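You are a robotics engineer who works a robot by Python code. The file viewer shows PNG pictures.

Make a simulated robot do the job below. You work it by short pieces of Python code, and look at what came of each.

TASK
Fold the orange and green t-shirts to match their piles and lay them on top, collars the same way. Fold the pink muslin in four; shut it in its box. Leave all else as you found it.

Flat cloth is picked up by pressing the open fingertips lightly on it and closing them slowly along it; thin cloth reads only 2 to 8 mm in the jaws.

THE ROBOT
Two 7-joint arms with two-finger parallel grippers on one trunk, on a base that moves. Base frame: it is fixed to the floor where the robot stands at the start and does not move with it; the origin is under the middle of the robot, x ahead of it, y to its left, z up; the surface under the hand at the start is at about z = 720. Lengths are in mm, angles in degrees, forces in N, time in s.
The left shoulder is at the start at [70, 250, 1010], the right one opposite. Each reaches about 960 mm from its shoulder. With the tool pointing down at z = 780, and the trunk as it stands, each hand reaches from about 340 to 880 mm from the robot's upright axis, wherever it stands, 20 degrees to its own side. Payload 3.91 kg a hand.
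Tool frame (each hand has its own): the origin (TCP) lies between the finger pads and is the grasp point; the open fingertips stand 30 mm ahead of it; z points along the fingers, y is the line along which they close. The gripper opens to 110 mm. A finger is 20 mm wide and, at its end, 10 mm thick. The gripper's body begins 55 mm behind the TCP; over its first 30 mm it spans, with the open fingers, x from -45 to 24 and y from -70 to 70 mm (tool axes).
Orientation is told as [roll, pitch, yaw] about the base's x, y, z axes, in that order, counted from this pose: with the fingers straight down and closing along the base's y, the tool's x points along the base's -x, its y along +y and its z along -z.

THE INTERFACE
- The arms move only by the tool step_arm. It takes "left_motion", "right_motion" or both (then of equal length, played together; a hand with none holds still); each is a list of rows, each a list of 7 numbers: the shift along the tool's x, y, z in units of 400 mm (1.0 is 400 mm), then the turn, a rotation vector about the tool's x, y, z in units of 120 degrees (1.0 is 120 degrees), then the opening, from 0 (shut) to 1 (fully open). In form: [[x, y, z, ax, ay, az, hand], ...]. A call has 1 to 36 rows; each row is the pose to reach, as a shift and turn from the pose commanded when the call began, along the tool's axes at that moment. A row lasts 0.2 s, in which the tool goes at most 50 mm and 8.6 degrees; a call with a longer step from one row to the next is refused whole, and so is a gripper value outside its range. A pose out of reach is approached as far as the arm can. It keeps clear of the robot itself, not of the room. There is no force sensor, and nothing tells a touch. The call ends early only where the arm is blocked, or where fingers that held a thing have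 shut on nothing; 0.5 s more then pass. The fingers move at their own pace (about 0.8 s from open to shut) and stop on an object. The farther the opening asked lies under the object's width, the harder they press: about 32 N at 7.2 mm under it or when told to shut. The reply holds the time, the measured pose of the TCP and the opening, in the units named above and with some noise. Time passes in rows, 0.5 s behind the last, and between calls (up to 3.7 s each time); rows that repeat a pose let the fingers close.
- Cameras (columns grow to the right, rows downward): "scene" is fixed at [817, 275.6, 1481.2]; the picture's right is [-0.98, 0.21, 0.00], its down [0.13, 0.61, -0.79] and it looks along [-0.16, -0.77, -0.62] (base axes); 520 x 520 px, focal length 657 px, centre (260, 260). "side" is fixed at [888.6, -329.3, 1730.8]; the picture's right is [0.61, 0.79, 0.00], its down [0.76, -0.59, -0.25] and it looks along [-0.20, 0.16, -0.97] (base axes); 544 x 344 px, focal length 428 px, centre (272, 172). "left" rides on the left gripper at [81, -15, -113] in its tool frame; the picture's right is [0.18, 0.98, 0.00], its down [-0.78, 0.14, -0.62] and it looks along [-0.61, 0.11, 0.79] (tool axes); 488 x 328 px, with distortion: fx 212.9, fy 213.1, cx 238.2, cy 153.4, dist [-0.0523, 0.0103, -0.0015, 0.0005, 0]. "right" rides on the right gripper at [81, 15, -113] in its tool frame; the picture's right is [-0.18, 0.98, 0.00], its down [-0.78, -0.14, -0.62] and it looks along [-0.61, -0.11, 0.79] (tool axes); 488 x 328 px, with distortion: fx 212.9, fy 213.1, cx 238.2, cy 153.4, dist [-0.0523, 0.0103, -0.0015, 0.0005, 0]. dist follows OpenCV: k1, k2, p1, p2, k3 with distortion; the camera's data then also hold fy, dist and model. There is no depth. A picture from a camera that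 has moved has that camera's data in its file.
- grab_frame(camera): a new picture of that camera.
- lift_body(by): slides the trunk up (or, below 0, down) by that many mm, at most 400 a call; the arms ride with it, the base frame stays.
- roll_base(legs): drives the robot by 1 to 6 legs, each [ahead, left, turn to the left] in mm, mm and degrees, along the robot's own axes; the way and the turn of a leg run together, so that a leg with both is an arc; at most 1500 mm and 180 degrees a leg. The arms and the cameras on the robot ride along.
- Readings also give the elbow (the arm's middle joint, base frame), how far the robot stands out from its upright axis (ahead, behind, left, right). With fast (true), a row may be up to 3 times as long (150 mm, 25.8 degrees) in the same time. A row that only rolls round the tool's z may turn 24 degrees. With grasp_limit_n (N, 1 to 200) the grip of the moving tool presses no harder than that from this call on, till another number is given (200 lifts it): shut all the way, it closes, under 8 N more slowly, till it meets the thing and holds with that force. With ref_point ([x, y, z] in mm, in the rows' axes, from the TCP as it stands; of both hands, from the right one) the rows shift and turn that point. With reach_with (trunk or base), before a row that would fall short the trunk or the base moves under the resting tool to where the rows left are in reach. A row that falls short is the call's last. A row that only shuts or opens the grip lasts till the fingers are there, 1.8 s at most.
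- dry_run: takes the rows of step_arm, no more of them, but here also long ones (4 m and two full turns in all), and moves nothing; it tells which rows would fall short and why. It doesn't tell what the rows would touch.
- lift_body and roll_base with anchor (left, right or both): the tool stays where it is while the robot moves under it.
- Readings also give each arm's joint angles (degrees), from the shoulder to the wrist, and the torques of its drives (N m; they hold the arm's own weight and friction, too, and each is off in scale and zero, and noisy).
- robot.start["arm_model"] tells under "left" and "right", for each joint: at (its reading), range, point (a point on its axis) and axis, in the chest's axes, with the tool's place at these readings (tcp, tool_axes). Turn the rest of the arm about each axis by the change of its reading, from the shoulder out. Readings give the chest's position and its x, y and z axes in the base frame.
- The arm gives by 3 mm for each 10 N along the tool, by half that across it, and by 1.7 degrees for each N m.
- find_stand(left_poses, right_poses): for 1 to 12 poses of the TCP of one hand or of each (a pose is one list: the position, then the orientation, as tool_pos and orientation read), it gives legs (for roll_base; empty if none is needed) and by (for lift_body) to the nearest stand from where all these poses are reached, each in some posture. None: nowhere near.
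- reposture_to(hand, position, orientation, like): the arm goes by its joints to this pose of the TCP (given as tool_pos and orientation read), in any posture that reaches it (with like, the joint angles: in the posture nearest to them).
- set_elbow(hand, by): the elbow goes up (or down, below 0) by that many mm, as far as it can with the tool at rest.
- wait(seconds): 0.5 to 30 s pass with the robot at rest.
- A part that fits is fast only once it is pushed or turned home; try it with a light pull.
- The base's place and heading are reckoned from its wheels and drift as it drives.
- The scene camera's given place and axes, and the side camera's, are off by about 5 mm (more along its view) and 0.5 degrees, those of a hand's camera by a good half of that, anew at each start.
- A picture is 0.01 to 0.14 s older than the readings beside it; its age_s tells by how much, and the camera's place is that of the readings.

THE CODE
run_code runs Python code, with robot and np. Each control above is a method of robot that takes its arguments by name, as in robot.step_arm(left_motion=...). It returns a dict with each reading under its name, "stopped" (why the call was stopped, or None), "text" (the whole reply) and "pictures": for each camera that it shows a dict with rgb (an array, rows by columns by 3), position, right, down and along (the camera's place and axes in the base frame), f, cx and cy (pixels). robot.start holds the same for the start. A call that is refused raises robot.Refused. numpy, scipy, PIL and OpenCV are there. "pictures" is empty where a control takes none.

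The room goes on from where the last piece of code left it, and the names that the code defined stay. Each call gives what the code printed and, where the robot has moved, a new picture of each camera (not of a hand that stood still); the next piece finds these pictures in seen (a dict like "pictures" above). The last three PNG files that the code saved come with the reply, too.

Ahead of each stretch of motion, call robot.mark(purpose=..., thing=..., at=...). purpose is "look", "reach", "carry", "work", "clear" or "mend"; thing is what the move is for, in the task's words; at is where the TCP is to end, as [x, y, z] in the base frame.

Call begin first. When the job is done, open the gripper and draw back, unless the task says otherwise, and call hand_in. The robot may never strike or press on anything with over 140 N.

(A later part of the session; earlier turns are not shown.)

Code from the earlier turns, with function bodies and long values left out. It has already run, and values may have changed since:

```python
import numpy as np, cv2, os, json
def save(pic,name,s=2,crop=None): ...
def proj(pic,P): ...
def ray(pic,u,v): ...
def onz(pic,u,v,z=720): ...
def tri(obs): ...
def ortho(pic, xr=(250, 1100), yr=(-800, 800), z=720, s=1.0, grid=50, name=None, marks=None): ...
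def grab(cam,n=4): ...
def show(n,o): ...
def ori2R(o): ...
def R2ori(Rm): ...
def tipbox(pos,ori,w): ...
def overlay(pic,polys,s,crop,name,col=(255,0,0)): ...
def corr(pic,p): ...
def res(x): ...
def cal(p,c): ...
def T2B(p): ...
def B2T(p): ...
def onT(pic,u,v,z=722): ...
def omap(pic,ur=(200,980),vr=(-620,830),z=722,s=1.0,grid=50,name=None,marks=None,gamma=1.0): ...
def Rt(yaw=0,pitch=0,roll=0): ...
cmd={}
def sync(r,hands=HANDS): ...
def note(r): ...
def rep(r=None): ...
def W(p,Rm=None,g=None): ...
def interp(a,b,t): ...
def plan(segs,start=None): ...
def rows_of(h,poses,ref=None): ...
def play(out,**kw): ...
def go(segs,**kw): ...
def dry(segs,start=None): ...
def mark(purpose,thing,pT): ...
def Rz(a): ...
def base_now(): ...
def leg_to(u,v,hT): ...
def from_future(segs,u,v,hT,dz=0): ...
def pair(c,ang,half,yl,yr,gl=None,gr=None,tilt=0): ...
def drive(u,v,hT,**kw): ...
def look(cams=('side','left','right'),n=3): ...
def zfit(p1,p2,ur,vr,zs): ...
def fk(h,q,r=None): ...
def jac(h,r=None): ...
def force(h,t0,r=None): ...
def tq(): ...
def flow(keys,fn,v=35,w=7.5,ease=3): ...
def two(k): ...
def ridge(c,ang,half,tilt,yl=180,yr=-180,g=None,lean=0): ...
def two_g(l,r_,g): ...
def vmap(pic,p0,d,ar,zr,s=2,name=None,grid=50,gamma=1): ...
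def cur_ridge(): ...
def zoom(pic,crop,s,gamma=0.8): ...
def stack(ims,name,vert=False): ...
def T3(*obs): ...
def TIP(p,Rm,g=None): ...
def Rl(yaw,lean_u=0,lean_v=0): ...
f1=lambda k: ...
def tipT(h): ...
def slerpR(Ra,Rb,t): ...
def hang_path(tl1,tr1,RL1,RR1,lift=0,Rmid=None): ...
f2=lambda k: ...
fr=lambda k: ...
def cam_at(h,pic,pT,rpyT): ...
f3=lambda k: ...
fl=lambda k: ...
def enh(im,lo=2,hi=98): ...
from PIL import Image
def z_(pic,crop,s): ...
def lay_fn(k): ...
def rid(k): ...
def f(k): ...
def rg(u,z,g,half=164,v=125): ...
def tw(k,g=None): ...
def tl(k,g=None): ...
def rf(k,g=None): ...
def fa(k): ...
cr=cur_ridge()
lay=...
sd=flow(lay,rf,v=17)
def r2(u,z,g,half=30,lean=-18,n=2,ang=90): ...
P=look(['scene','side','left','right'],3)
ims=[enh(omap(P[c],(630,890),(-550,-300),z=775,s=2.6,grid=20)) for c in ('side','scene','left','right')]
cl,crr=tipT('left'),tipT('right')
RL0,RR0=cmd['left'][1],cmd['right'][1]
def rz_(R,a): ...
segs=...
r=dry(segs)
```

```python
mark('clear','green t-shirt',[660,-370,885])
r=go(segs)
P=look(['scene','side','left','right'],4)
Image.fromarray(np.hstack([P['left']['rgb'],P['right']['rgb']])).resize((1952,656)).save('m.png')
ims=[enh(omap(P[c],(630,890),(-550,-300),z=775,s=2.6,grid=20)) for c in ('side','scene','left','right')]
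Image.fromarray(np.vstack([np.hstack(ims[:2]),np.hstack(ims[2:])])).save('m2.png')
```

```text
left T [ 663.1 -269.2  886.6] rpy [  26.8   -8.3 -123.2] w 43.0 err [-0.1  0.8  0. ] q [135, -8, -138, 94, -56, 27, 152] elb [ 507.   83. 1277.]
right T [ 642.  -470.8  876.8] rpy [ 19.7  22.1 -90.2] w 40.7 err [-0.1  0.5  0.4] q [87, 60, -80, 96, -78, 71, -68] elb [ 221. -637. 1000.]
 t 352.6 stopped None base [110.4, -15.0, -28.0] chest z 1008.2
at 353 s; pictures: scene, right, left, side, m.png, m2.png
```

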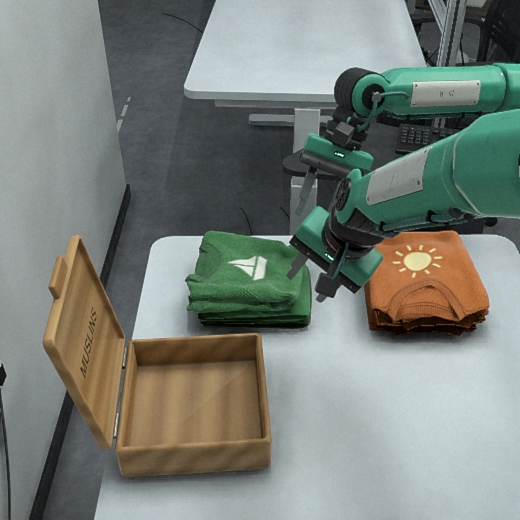

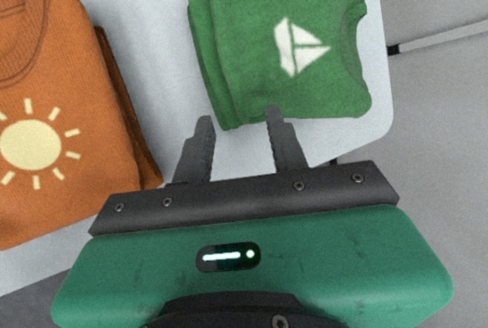

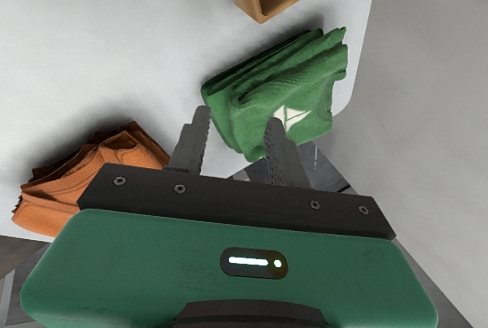

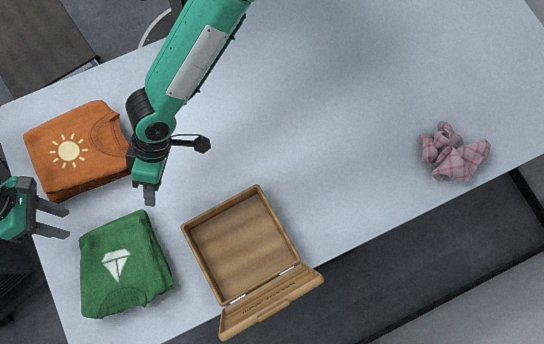

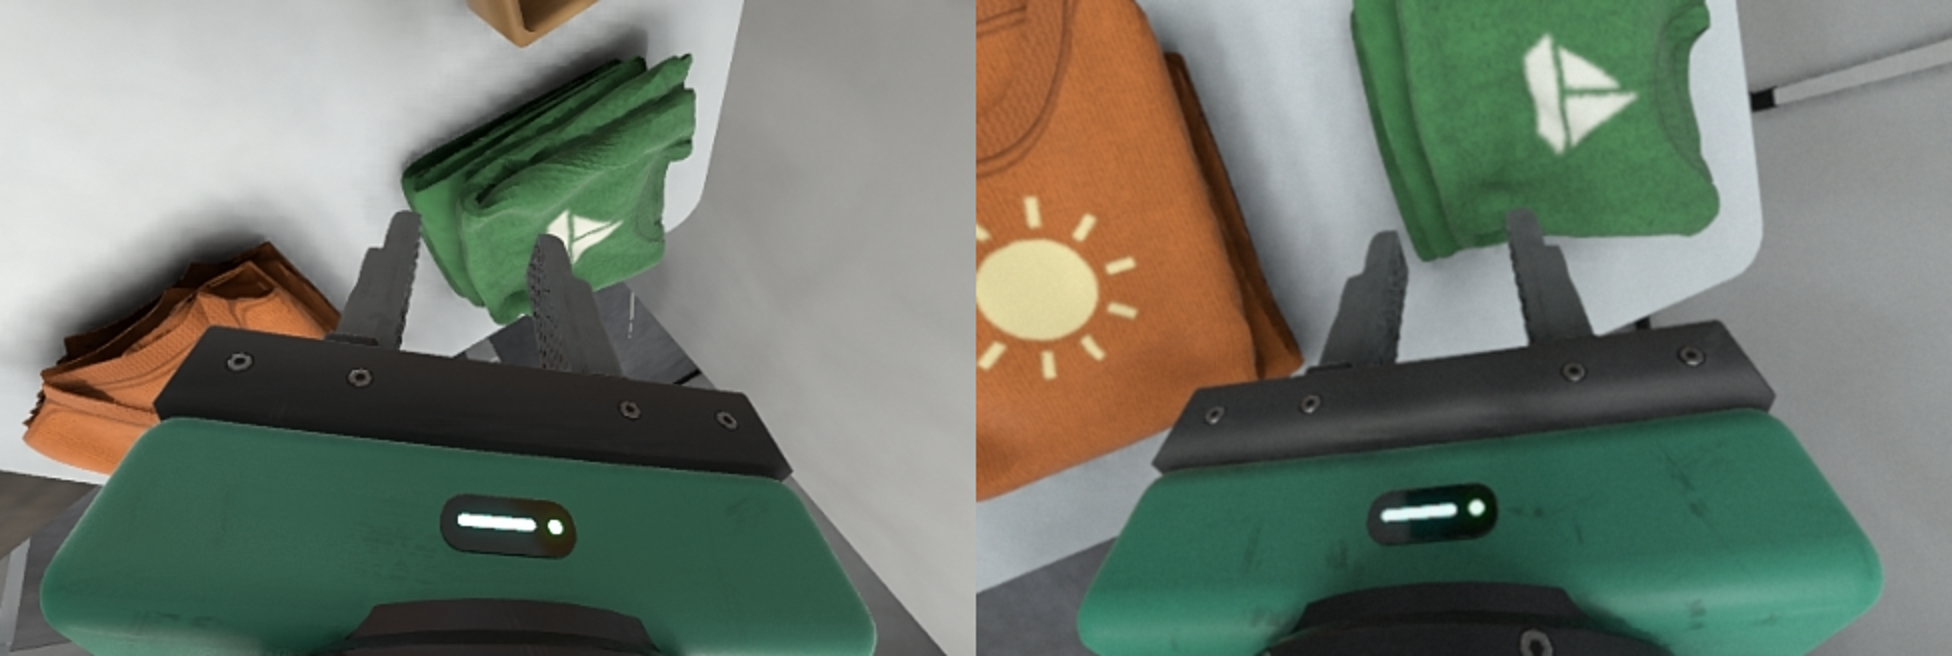

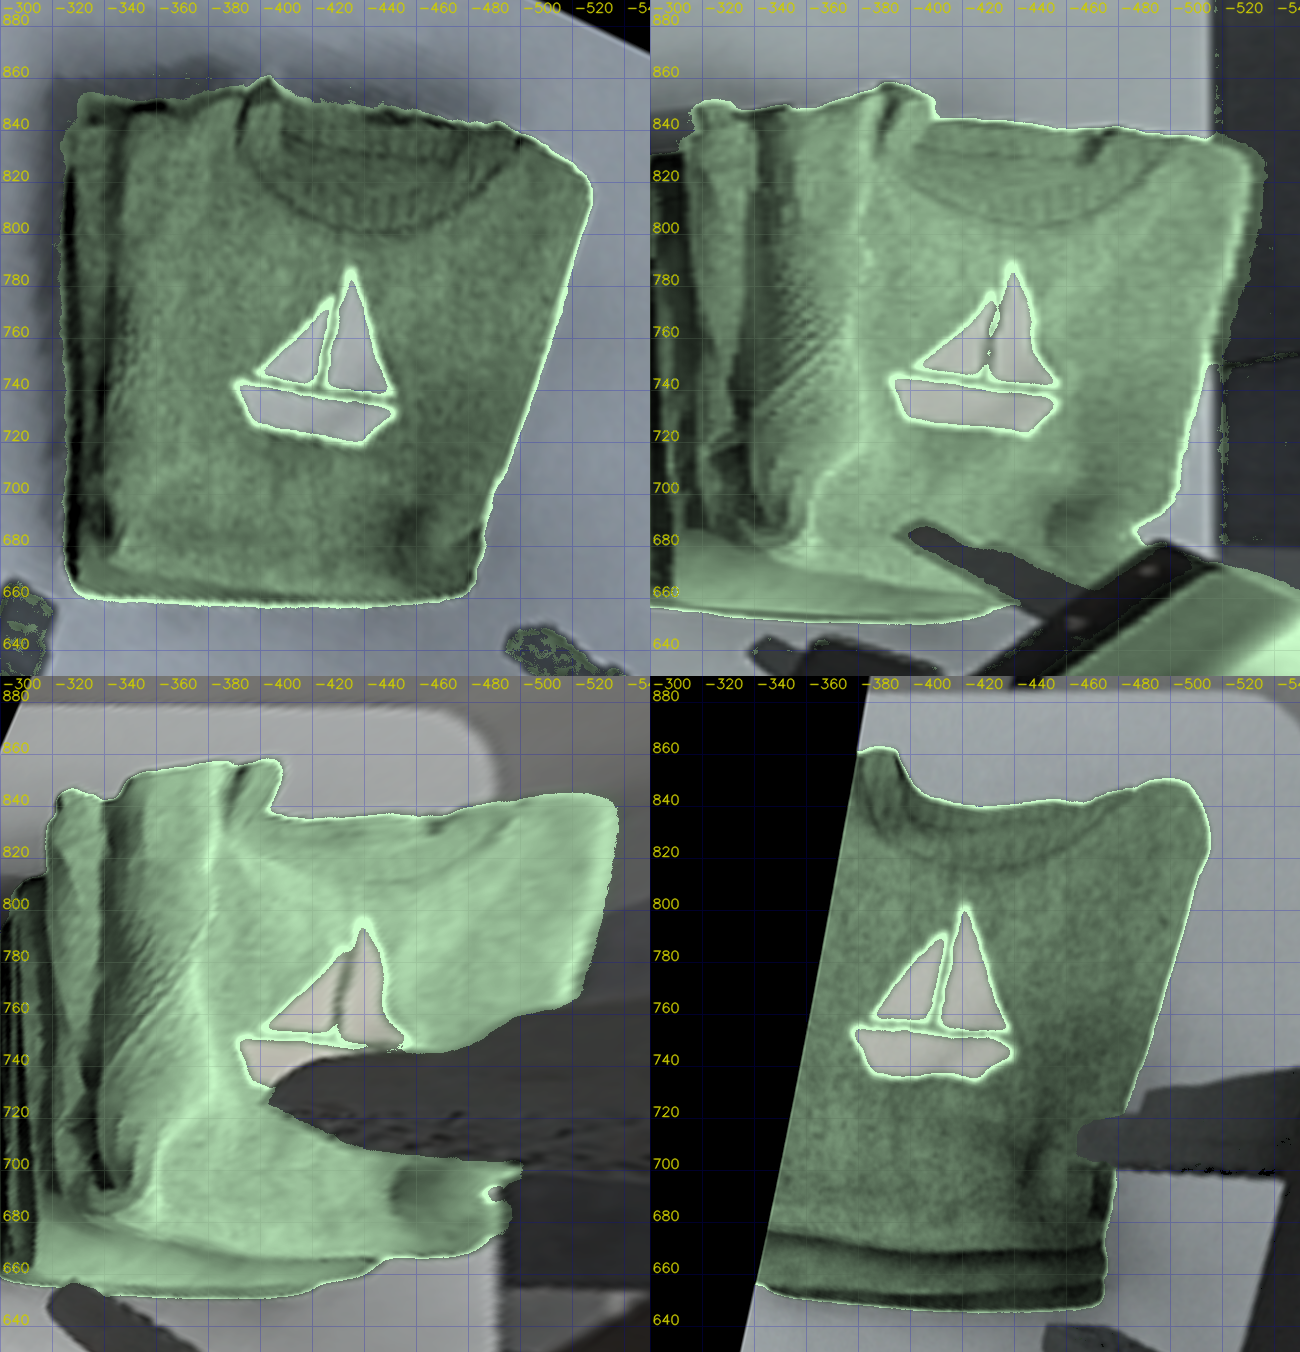

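```python
Image.fromarray(z_(P['left'],(195,15,360,170),8)).save('m.png')
Image.fromarray(z_(P['scene'],(178,225,318,335),10)).save('m2.png')
Image.fromarray(z_(P['side'],(72,202,182,325),9)).save('m3.png')
```

```text
at 353 s; pictures: m.png, m2.png, m3.png
```

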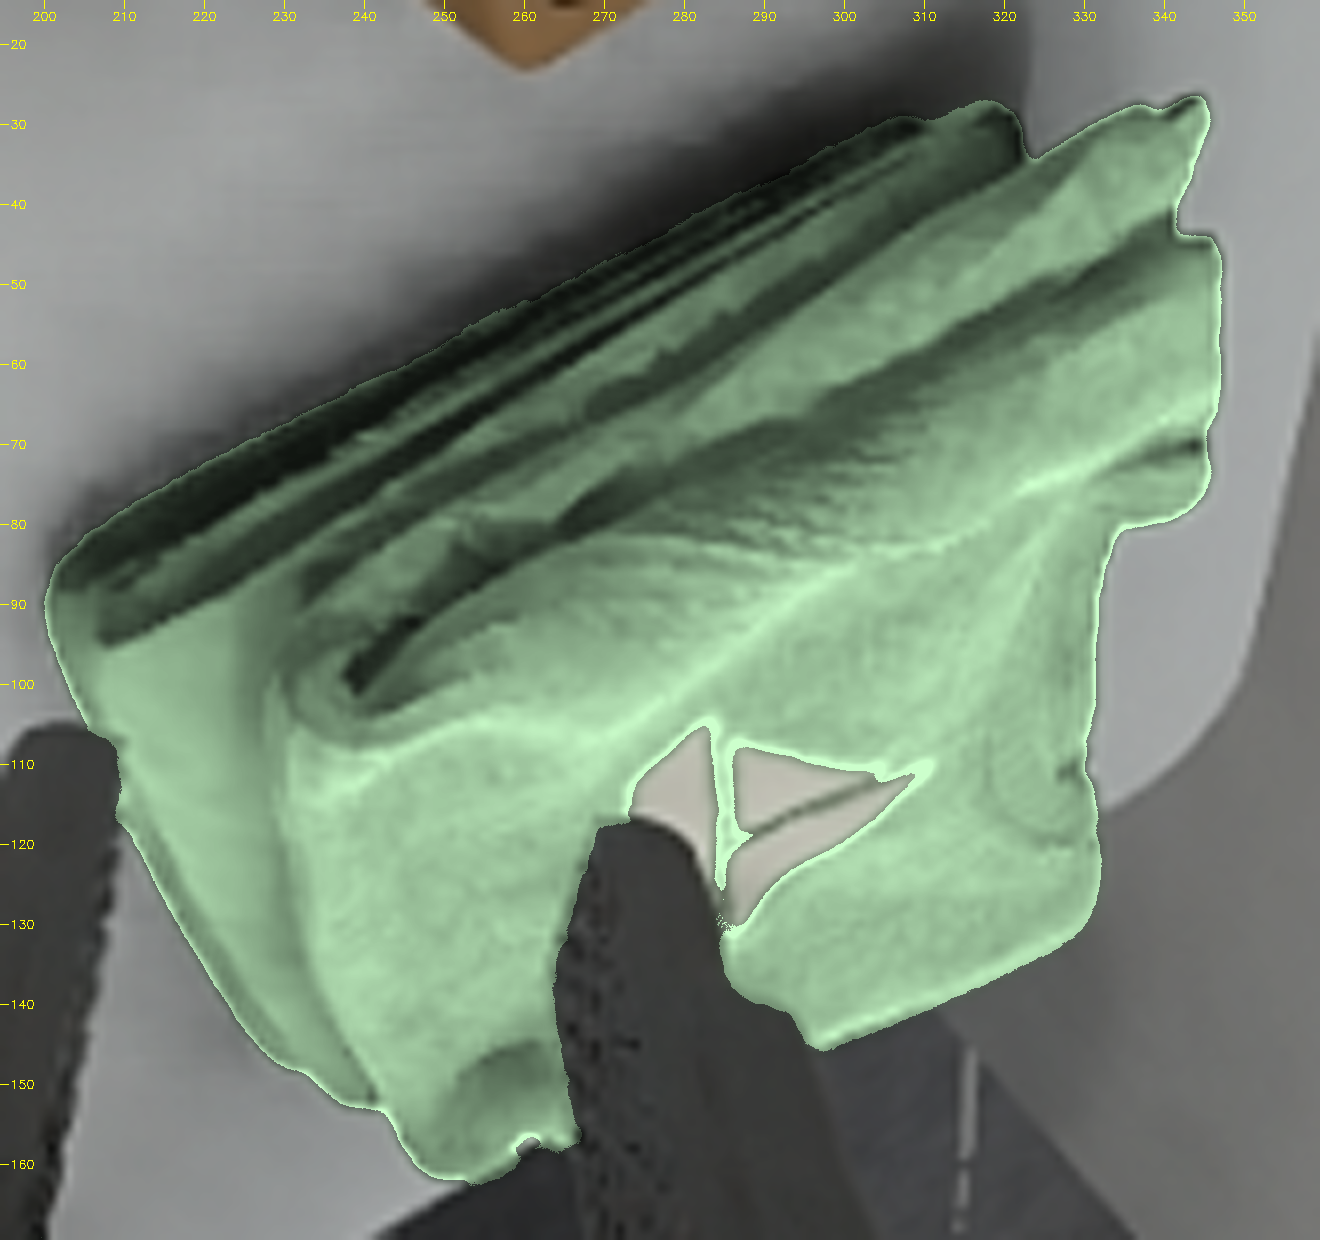

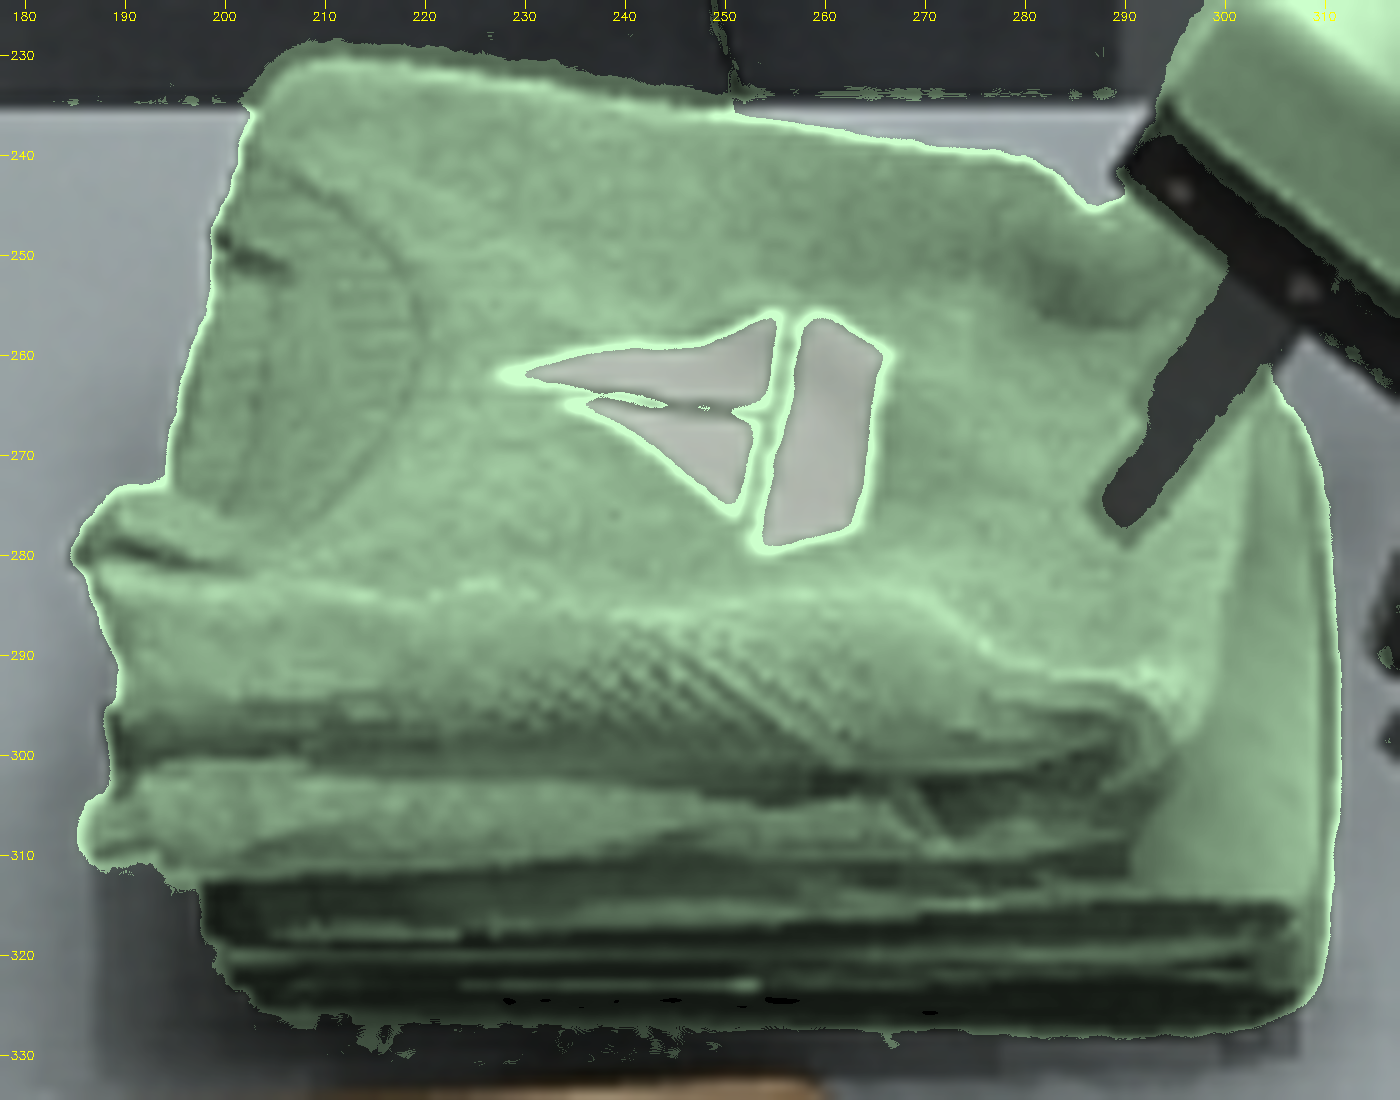

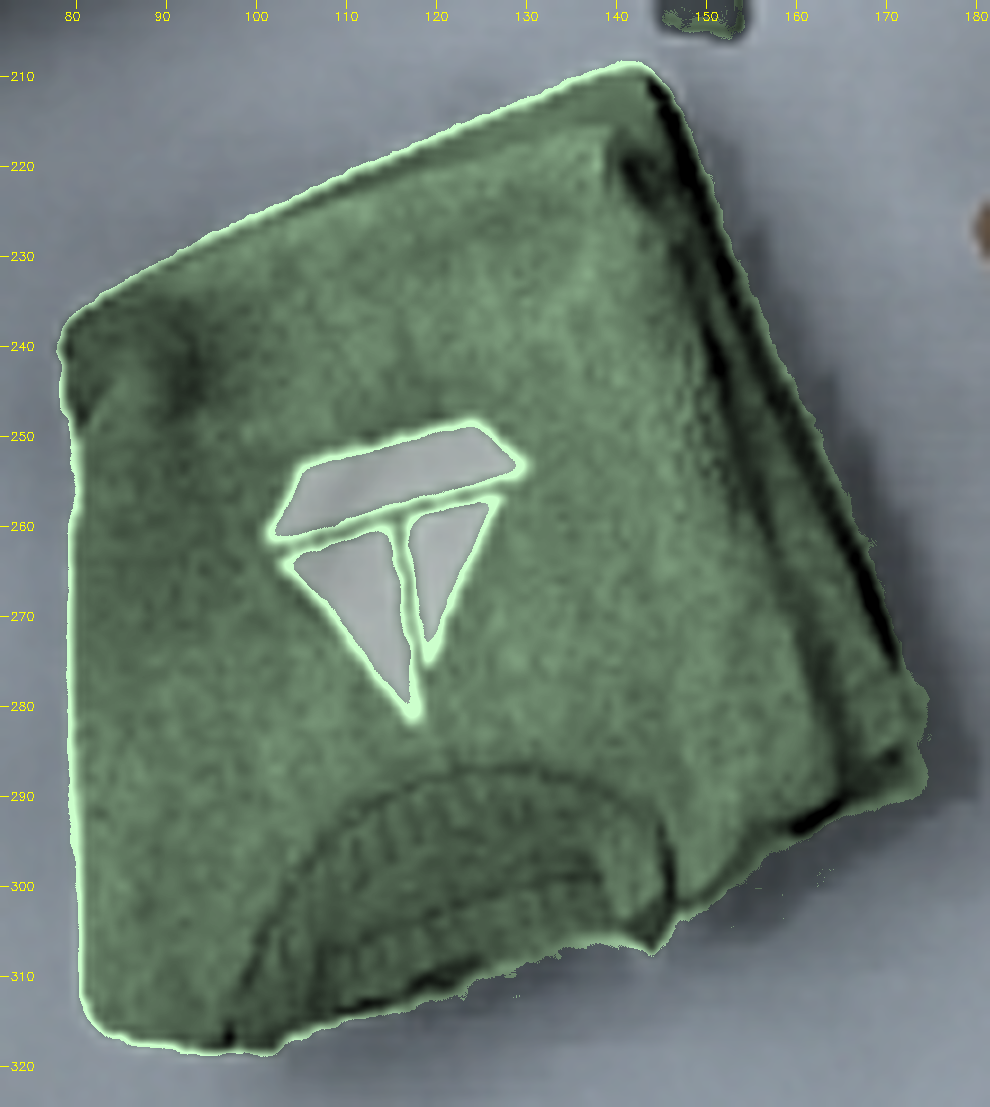

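```python
for nm,l,s,d in [('shoulderL',(346,45),(189,296),(163.5,289)),('hemL',(345,27),(186,308),(174,289)),('collar seam',(344,70),(187,279),(146,302)),('sail tip',(310,110.5),(228,262),(117.5,281.5)),('shoulderR',(329,131),(207,230),(82,315)),('hull L',(283,105),(253.5,279.5),(129.5,253.5))]:
    print(nm,T3((P['left'],*l),(P['scene'],*s),(P['side'],*d)), T3((P['scene'],*s),(P['side'],*d))[0])
print(T3((P['right'],330,48.5),(P['side'],117.5,281.5),(P['scene'],228,262)), onT(P['right'],330,48.5,780), onT(P['left'],310,110.5,780))
```

```text
shoulderL (array([ 846.6, -349.2,  778. ]), array([2.2, 1.4, 3.5])) [ 846.  -351.4  776.1]
hemL (array([ 852.8, -332.6,  766.3]), array([1.7, 0.8, 1.3])) [ 852.4 -334.3  764.8]
collar seam (array([ 854. , -394.6,  774.4]), array([1.3, 1. , 2.1])) [ 853.7 -395.5  774.2]
sail tip (array([ 789.1, -431.6,  781.3]), array([2.7, 0.9, 2.1])) [ 787.8 -433.8  779.4]
shoulderR (array([ 826.3, -517.6,  786.7]), array([4.9, 2.4, 7.3])) [ 824.3 -520.9  784.9]
hull L (array([ 745.5, -387.8,  780.2]), array([2.8, 1. , 2.6])) [ 743.9 -390.   777.8]
(array([ 788.9, -426.1,  789.1]), array([2.9, 4.6, 3.1])) [ 797.81681407 -422.82361432  780.        ] [ 791.92772072 -431.53002016  780.        ]
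at 353 s; pictures: none, as the robot has not moved
```

```python
RL0,RR0=cmd['left'][1],cmd['right'][1]; tl0,tr0=tipT('left'),tipT('right')
RRc=Rl(-180,15,0); RLc=Rl(180,15,-5)
def fa(k):
    t=k[0]
    return {'left':TIP(k[1:4],slerpR(RL0,RLc,t),42),'right':TIP(k[4:7],slerpR(RR0,RRc,t),36)}
sa=flow([[0,*tl0,*tr0],[0.55,640,-130,895,745,-405,845],[1,620,10,900,824,-356,808]],fa,v=32,w=8)
r=dry(sa+[{'right':TIP([826,-356,772],RRc,36)}])
if 'every row' in r['text']:
    mark('mend','green t-shirt skewed top half',[818,-356,801])
    r=go(sa)
    P=look(['scene','side','right'],3)
    Image.fromarray(enh(omap(P['right'],(740,890),(-450,-290),z=778,s=5,grid=20))).save('m.png')
    Image.fromarray(z_(P['right'],(130,20,400,175),5)).save('m2.png')
```

```text
15 rows: every row is in reach
left T [612.4  12.4 928.3] rpy [   5.4   14.9 -178.4] w 43.0 err [ 0.2 -0.1 -0.6] q [139, 35, -127, 126, -76, 61, 96] elb [ 528.  371. 1256.]
right T [ 817.2 -356.6  836.8] rpy [  0.3  15.  179.9] w 35.6 err [ 1.  -0.6 -0.2] q [92, 25, -90, 67, -96, 77, 27] elb [ 423. -500. 1019.]
 t 356.6 stopped None base [110.3, -14.9, -28.0] chest z 1009.0
at 357 s; pictures: scene, right, left, side, m.png, m2.png
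```

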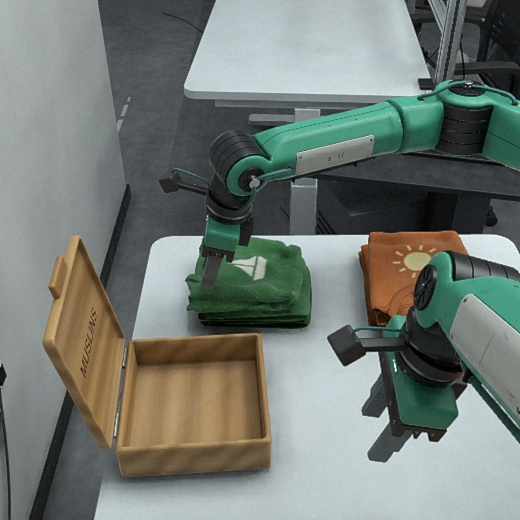

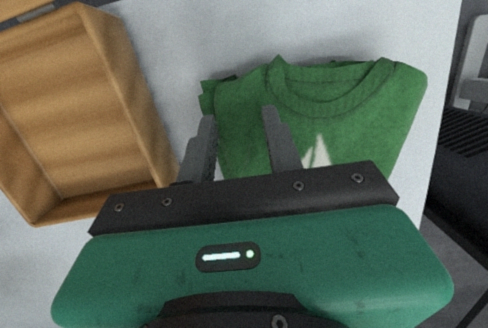

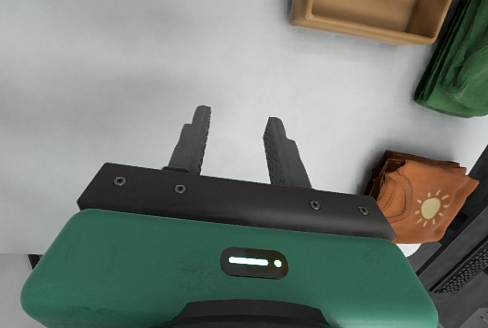

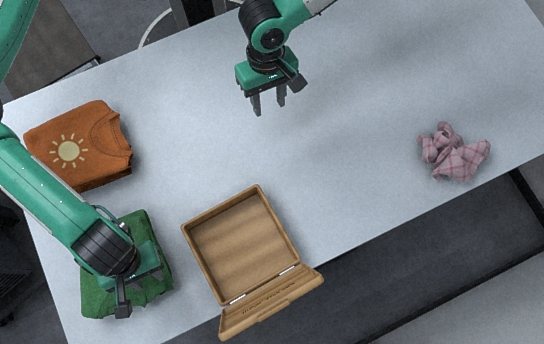

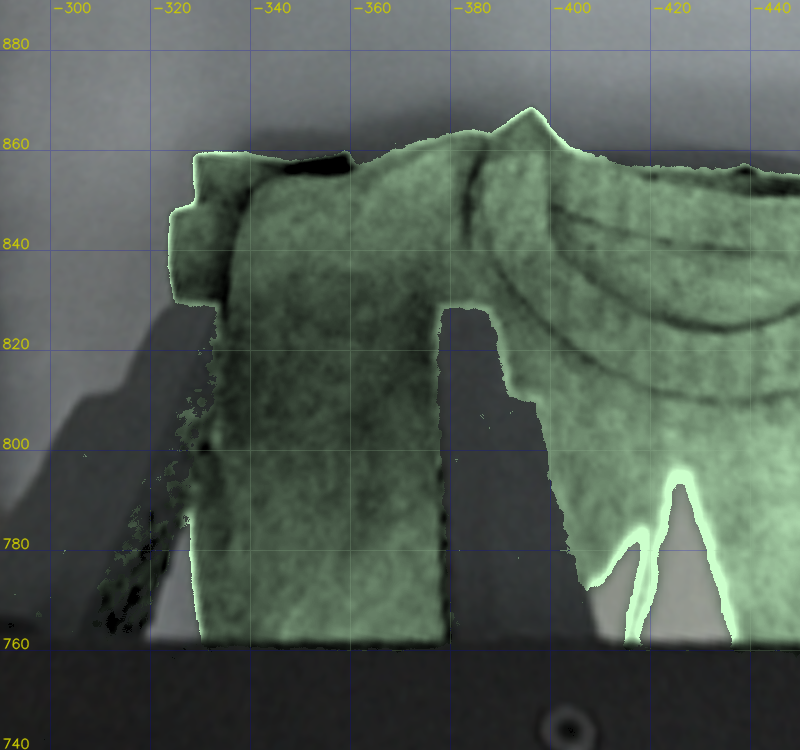

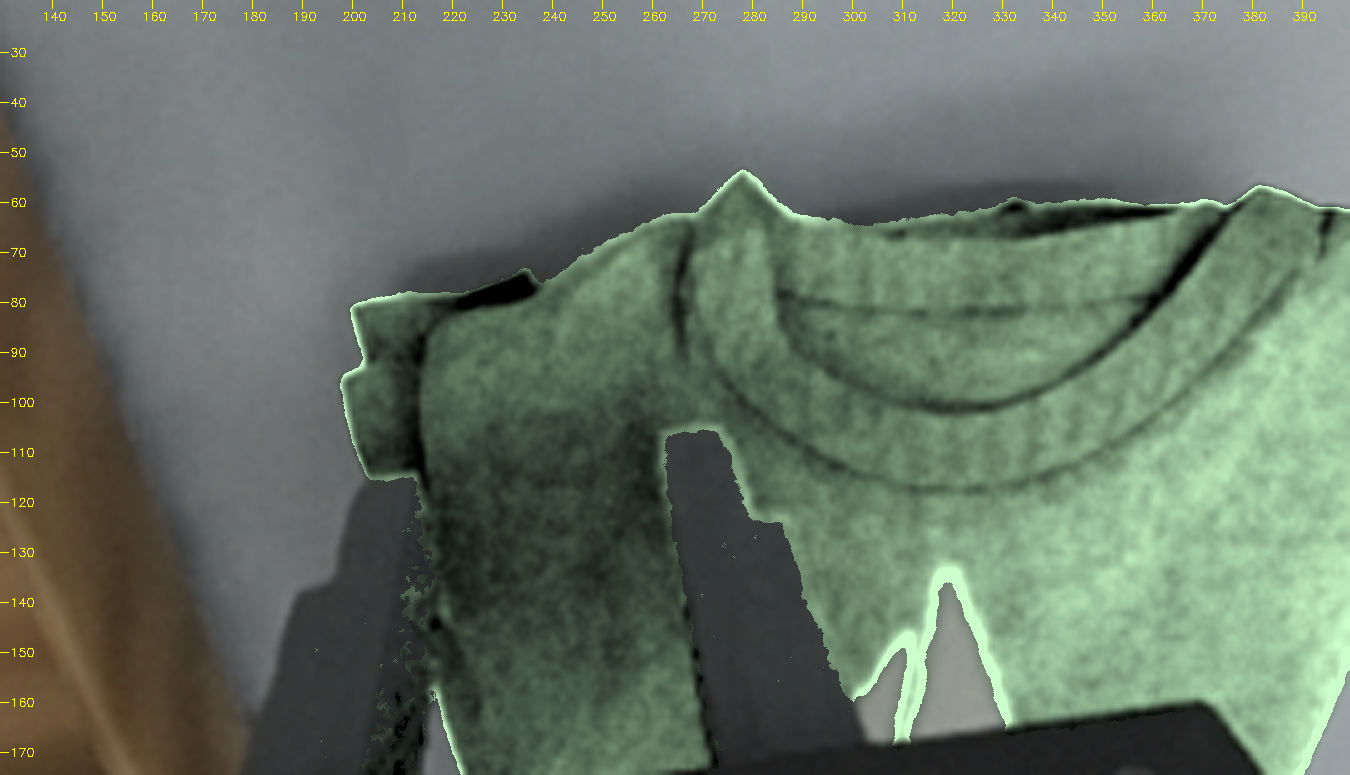

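```python
segs=[{'right':TIP([829,-346,792],RRc,36),'v':15},{'right':TIP([830,-346,772],RRc,36),'v':10}]
r=go(segs)
Pa=look(['right'],1)
r=go([{'right':TIP([830,-360,772],RRc,0),'n':6},{'right':(None,None,0),'n':2}])
Pb=look(['right'],1)
Image.fromarray(np.hstack([Pa['right']['rgb'],Pb['right']['rgb']])).resize((1952,656)).save('m.png')
```

```text
left T [612.   13.1 929.3] rpy [   5.4   14.9 -178.4] w 43.0 err [-0.2  0.6  0.4] q [139, 35, -127, 126, -76, 61, 96] elb [ 527.  371. 1256.]
right T [ 822.4 -346.9  802. ] rpy [  0.3  15.  179.8] w 35.6 err [ 0.2 -0.9  1. ] q [89, 23, -91, 66, -98, 75, 28] elb [ 428. -492. 1002.]
 t 358.0 stopped None base [110.3, -15.0, -28.0] chest z 1009.0
left T [612.1  13.3 929.2] rpy [   5.4   14.9 -178.4] w 43.0 err [-0.1  0.7  0.3] q [139, 35, -127, 126, -76, 61, 96] elb [ 528.  371. 1256.]
right T [ 822.7 -359.2  802.7] rpy [1.000e-01 1.490e+01 1.799e+02] w 7.6 err [0.4 0.8 1.7] q [89, 24, -91, 65, -97, 75, 26] elb [ 426. -495. 1001.]
 t 359.7 stopped None base [110.4, -14.9, -28.0] chest z 1009.0
at 360 s; pictures: scene, right, side, m.png
```

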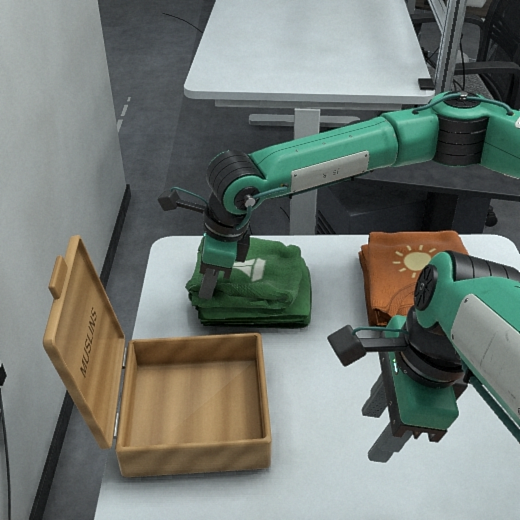

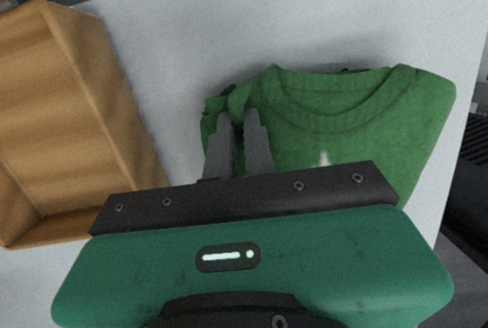

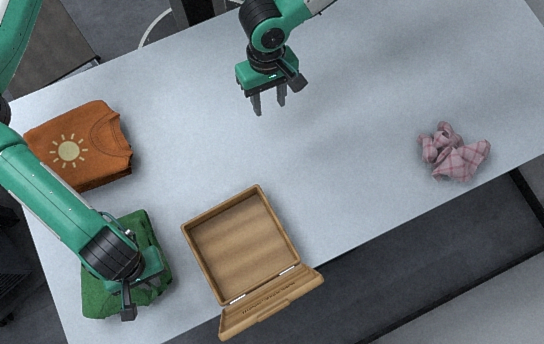

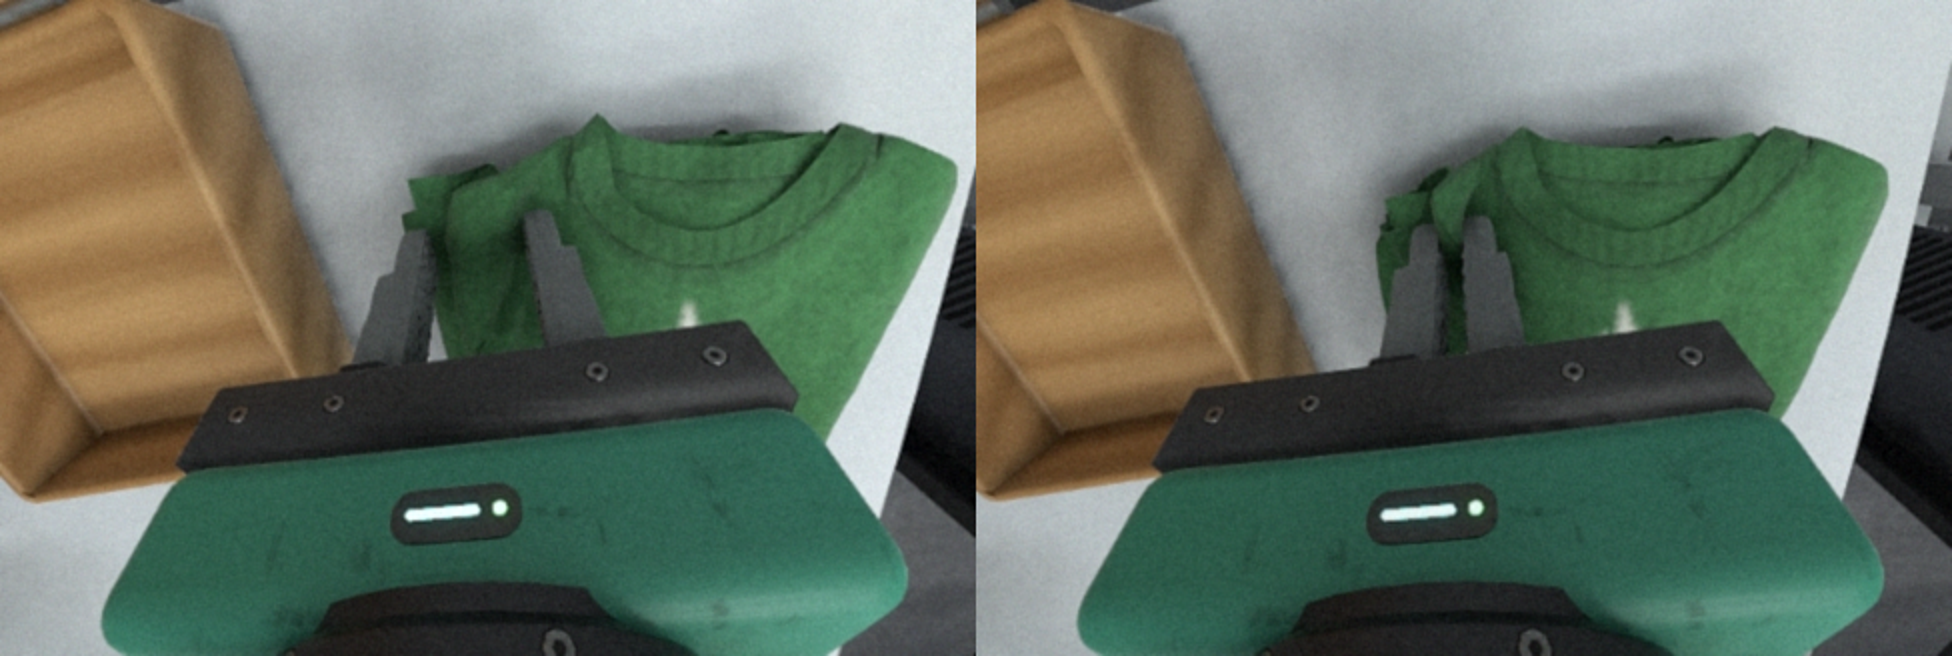

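```python
mark('mend','green t-shirt skewed top half',[820,-342,815])
r=go([{'right':TIP([829,-358,783],RRc,0),'v':8},{'right':TIP([827,-350,790],RRc,0),'v':8}])
P=look(['scene','side','right'],3)
Image.fromarray(z_(P['scene'],(178,225,318,335),10)).save('m2.png')
Image.fromarray(z_(P['right'],(170,30,460,190),5)).save('m.png')
```

```text
left T [612.2  13.1 929.2] rpy [   5.4   14.9 -178.4] w 43.0 err [-0.1  0.5  0.3] q [139, 35, -127, 126, -76, 61, 96] elb [ 527.  371. 1256.]
right T [ 820.  -350.6  819.4] rpy [  0.2  14.8 179.9] w 7.4 err [ 0.8 -0.6  0.4] q [90, 24, -91, 66, -97, 76, 27] elb [ 426. -495. 1010.]
 t 360.9 stopped None base [110.3, -15.0, -28.0] chest z 1009.0
at 361 s; pictures: scene, right, side, m2.png, m.png
```

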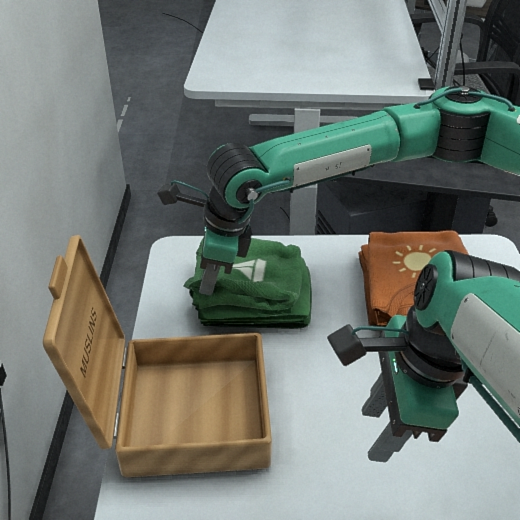

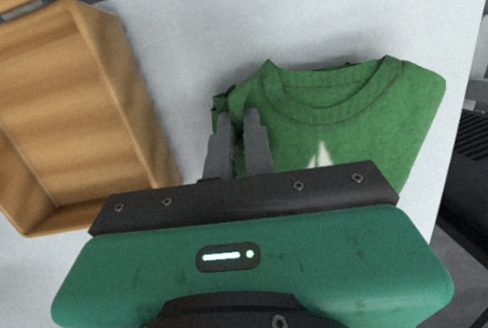

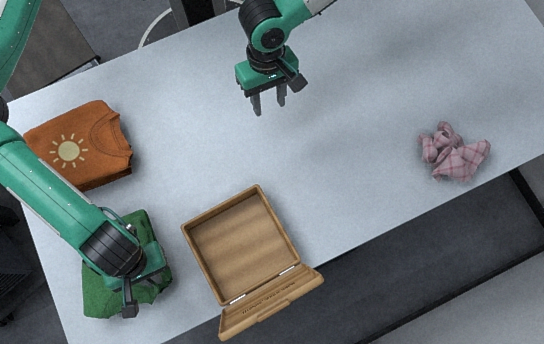

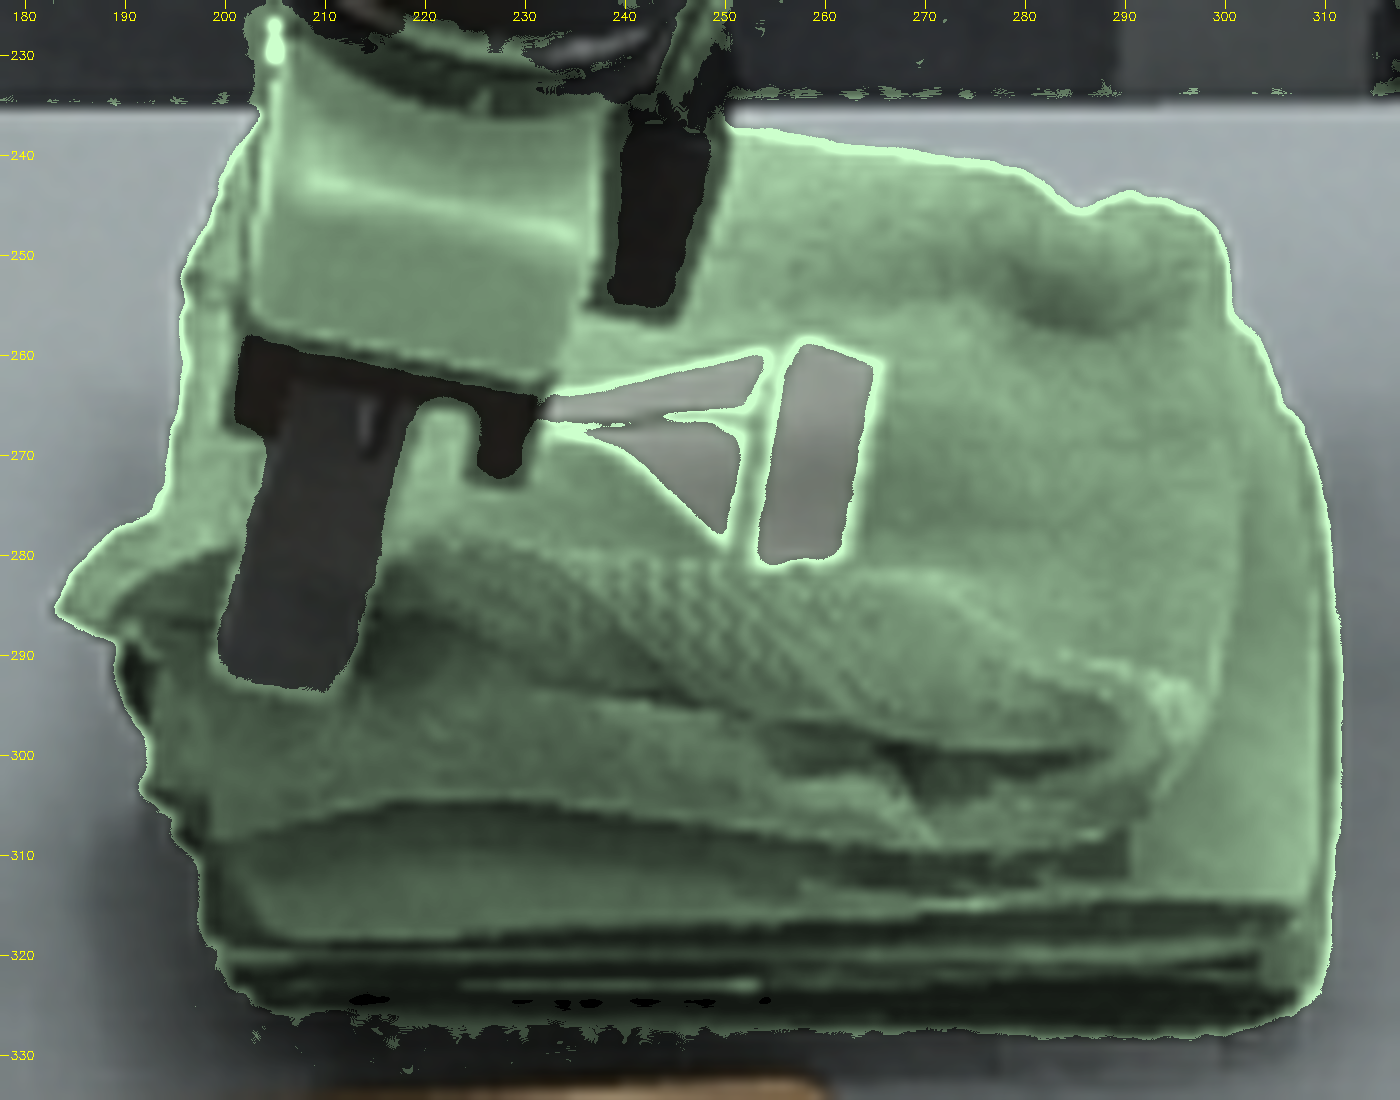

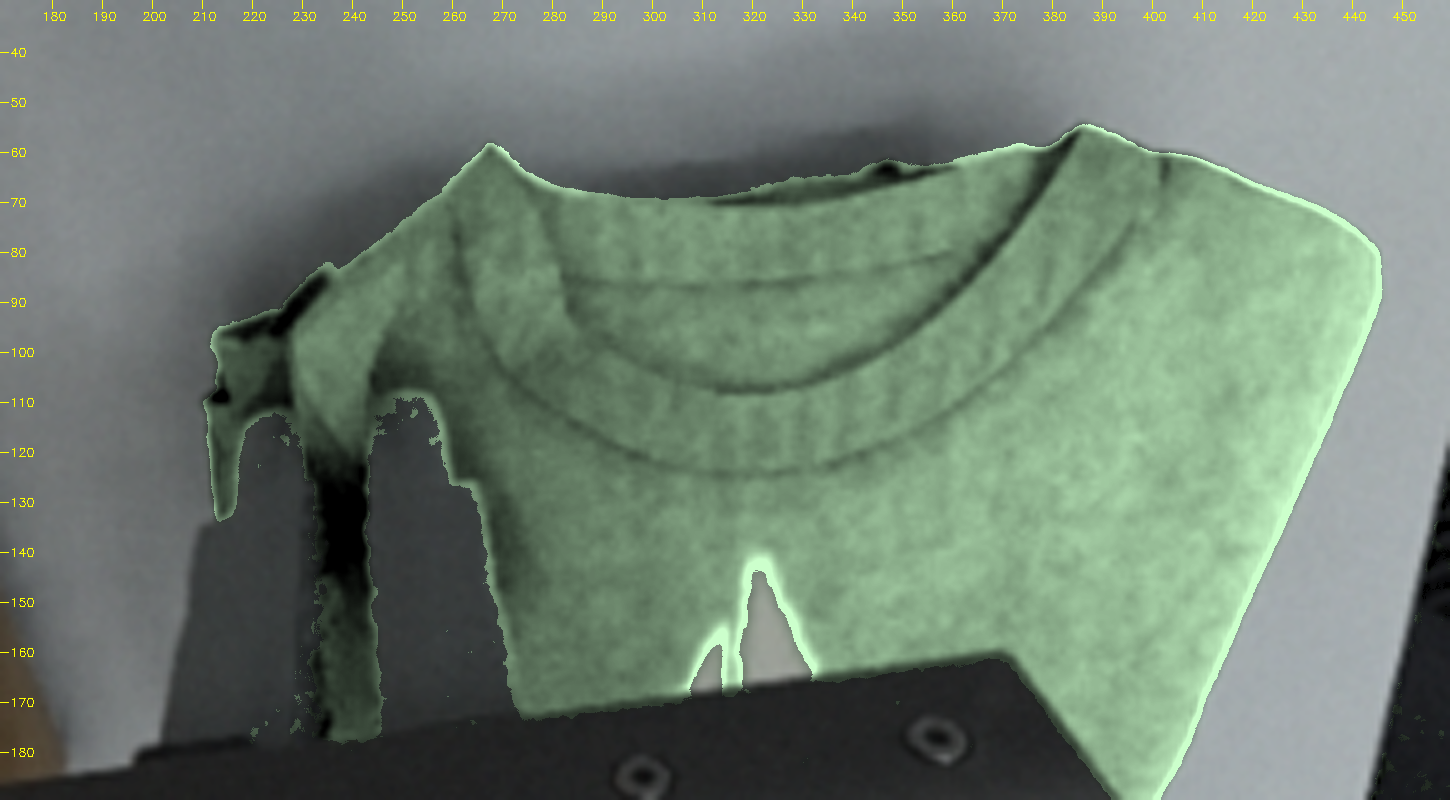

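```python
segs=[{'right':TIP([825,-342,787],RRc,0),'v':6},{'right':TIP([825,-341,780],RRc,0),'v':6},{'right':TIP([825,-339,781],RRc,16),'n':2},{'right':TIP([825,-337,786],RRc,24),'n':2},{'right':TIP([824,-337,805],RRc,30),'n':2}]
r=go(segs)
mark('clear','green t-shirt',[700,-400,890])
r=go(flow([[824,-337,805],[790,-350,850],[690,-400,870]],lambda k:{'right':TIP(k,RRc,36)},v=35,ease=1))
P=look(['scene','side','right'],4)
ims=[enh(omap(P[c],(630,890),(-550,-290),z=778,s=2.6,grid=20)) for c in ('side','scene')]
Image.fromarray(np.hstack(ims)).save('m2.png')
Image.fromarray(z_(P['scene'],(178,225,318,335),10)).save('m.png')
```

```text
left T [612.1  13.  929.2] rpy [   5.4   14.9 -178.4] w 43.0 err [-0.2  0.5  0.3] q [139, 35, -127, 126, -76, 61, 96] elb [ 527.  371. 1256.]
right T [ 816.7 -337.8  833.8] rpy [  0.2  14.9 179.8] w 29.7 err [ 0.4 -0.8 -0.2] q [91, 24, -90, 68, -97, 78, 29] elb [ 428. -493. 1017.]
 t 363.3 stopped None base [110.3, -15.0, -28.0] chest z 1009.0
left T [612.1  12.6 929.3] rpy [   5.4   14.9 -178.4] w 43.0 err [-0.1  0.1  0.4] q [139, 35, -127, 126, -76, 61, 96] elb [ 527.  372. 1255.]
right T [ 682.5 -400.1  899.2] rpy [  0.3  15.  179.9] w 35.6 err [ 0.3 -0.1  0.2] q [97, 45, -89, 96, -93, 84, 35] elb [ 317. -592. 1046.]
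 t 365.0 stopped None base [110.4, -14.9, -28.0] chest z 1008.0
at 365 s; pictures: scene, right, side, m2.png, m.png
```

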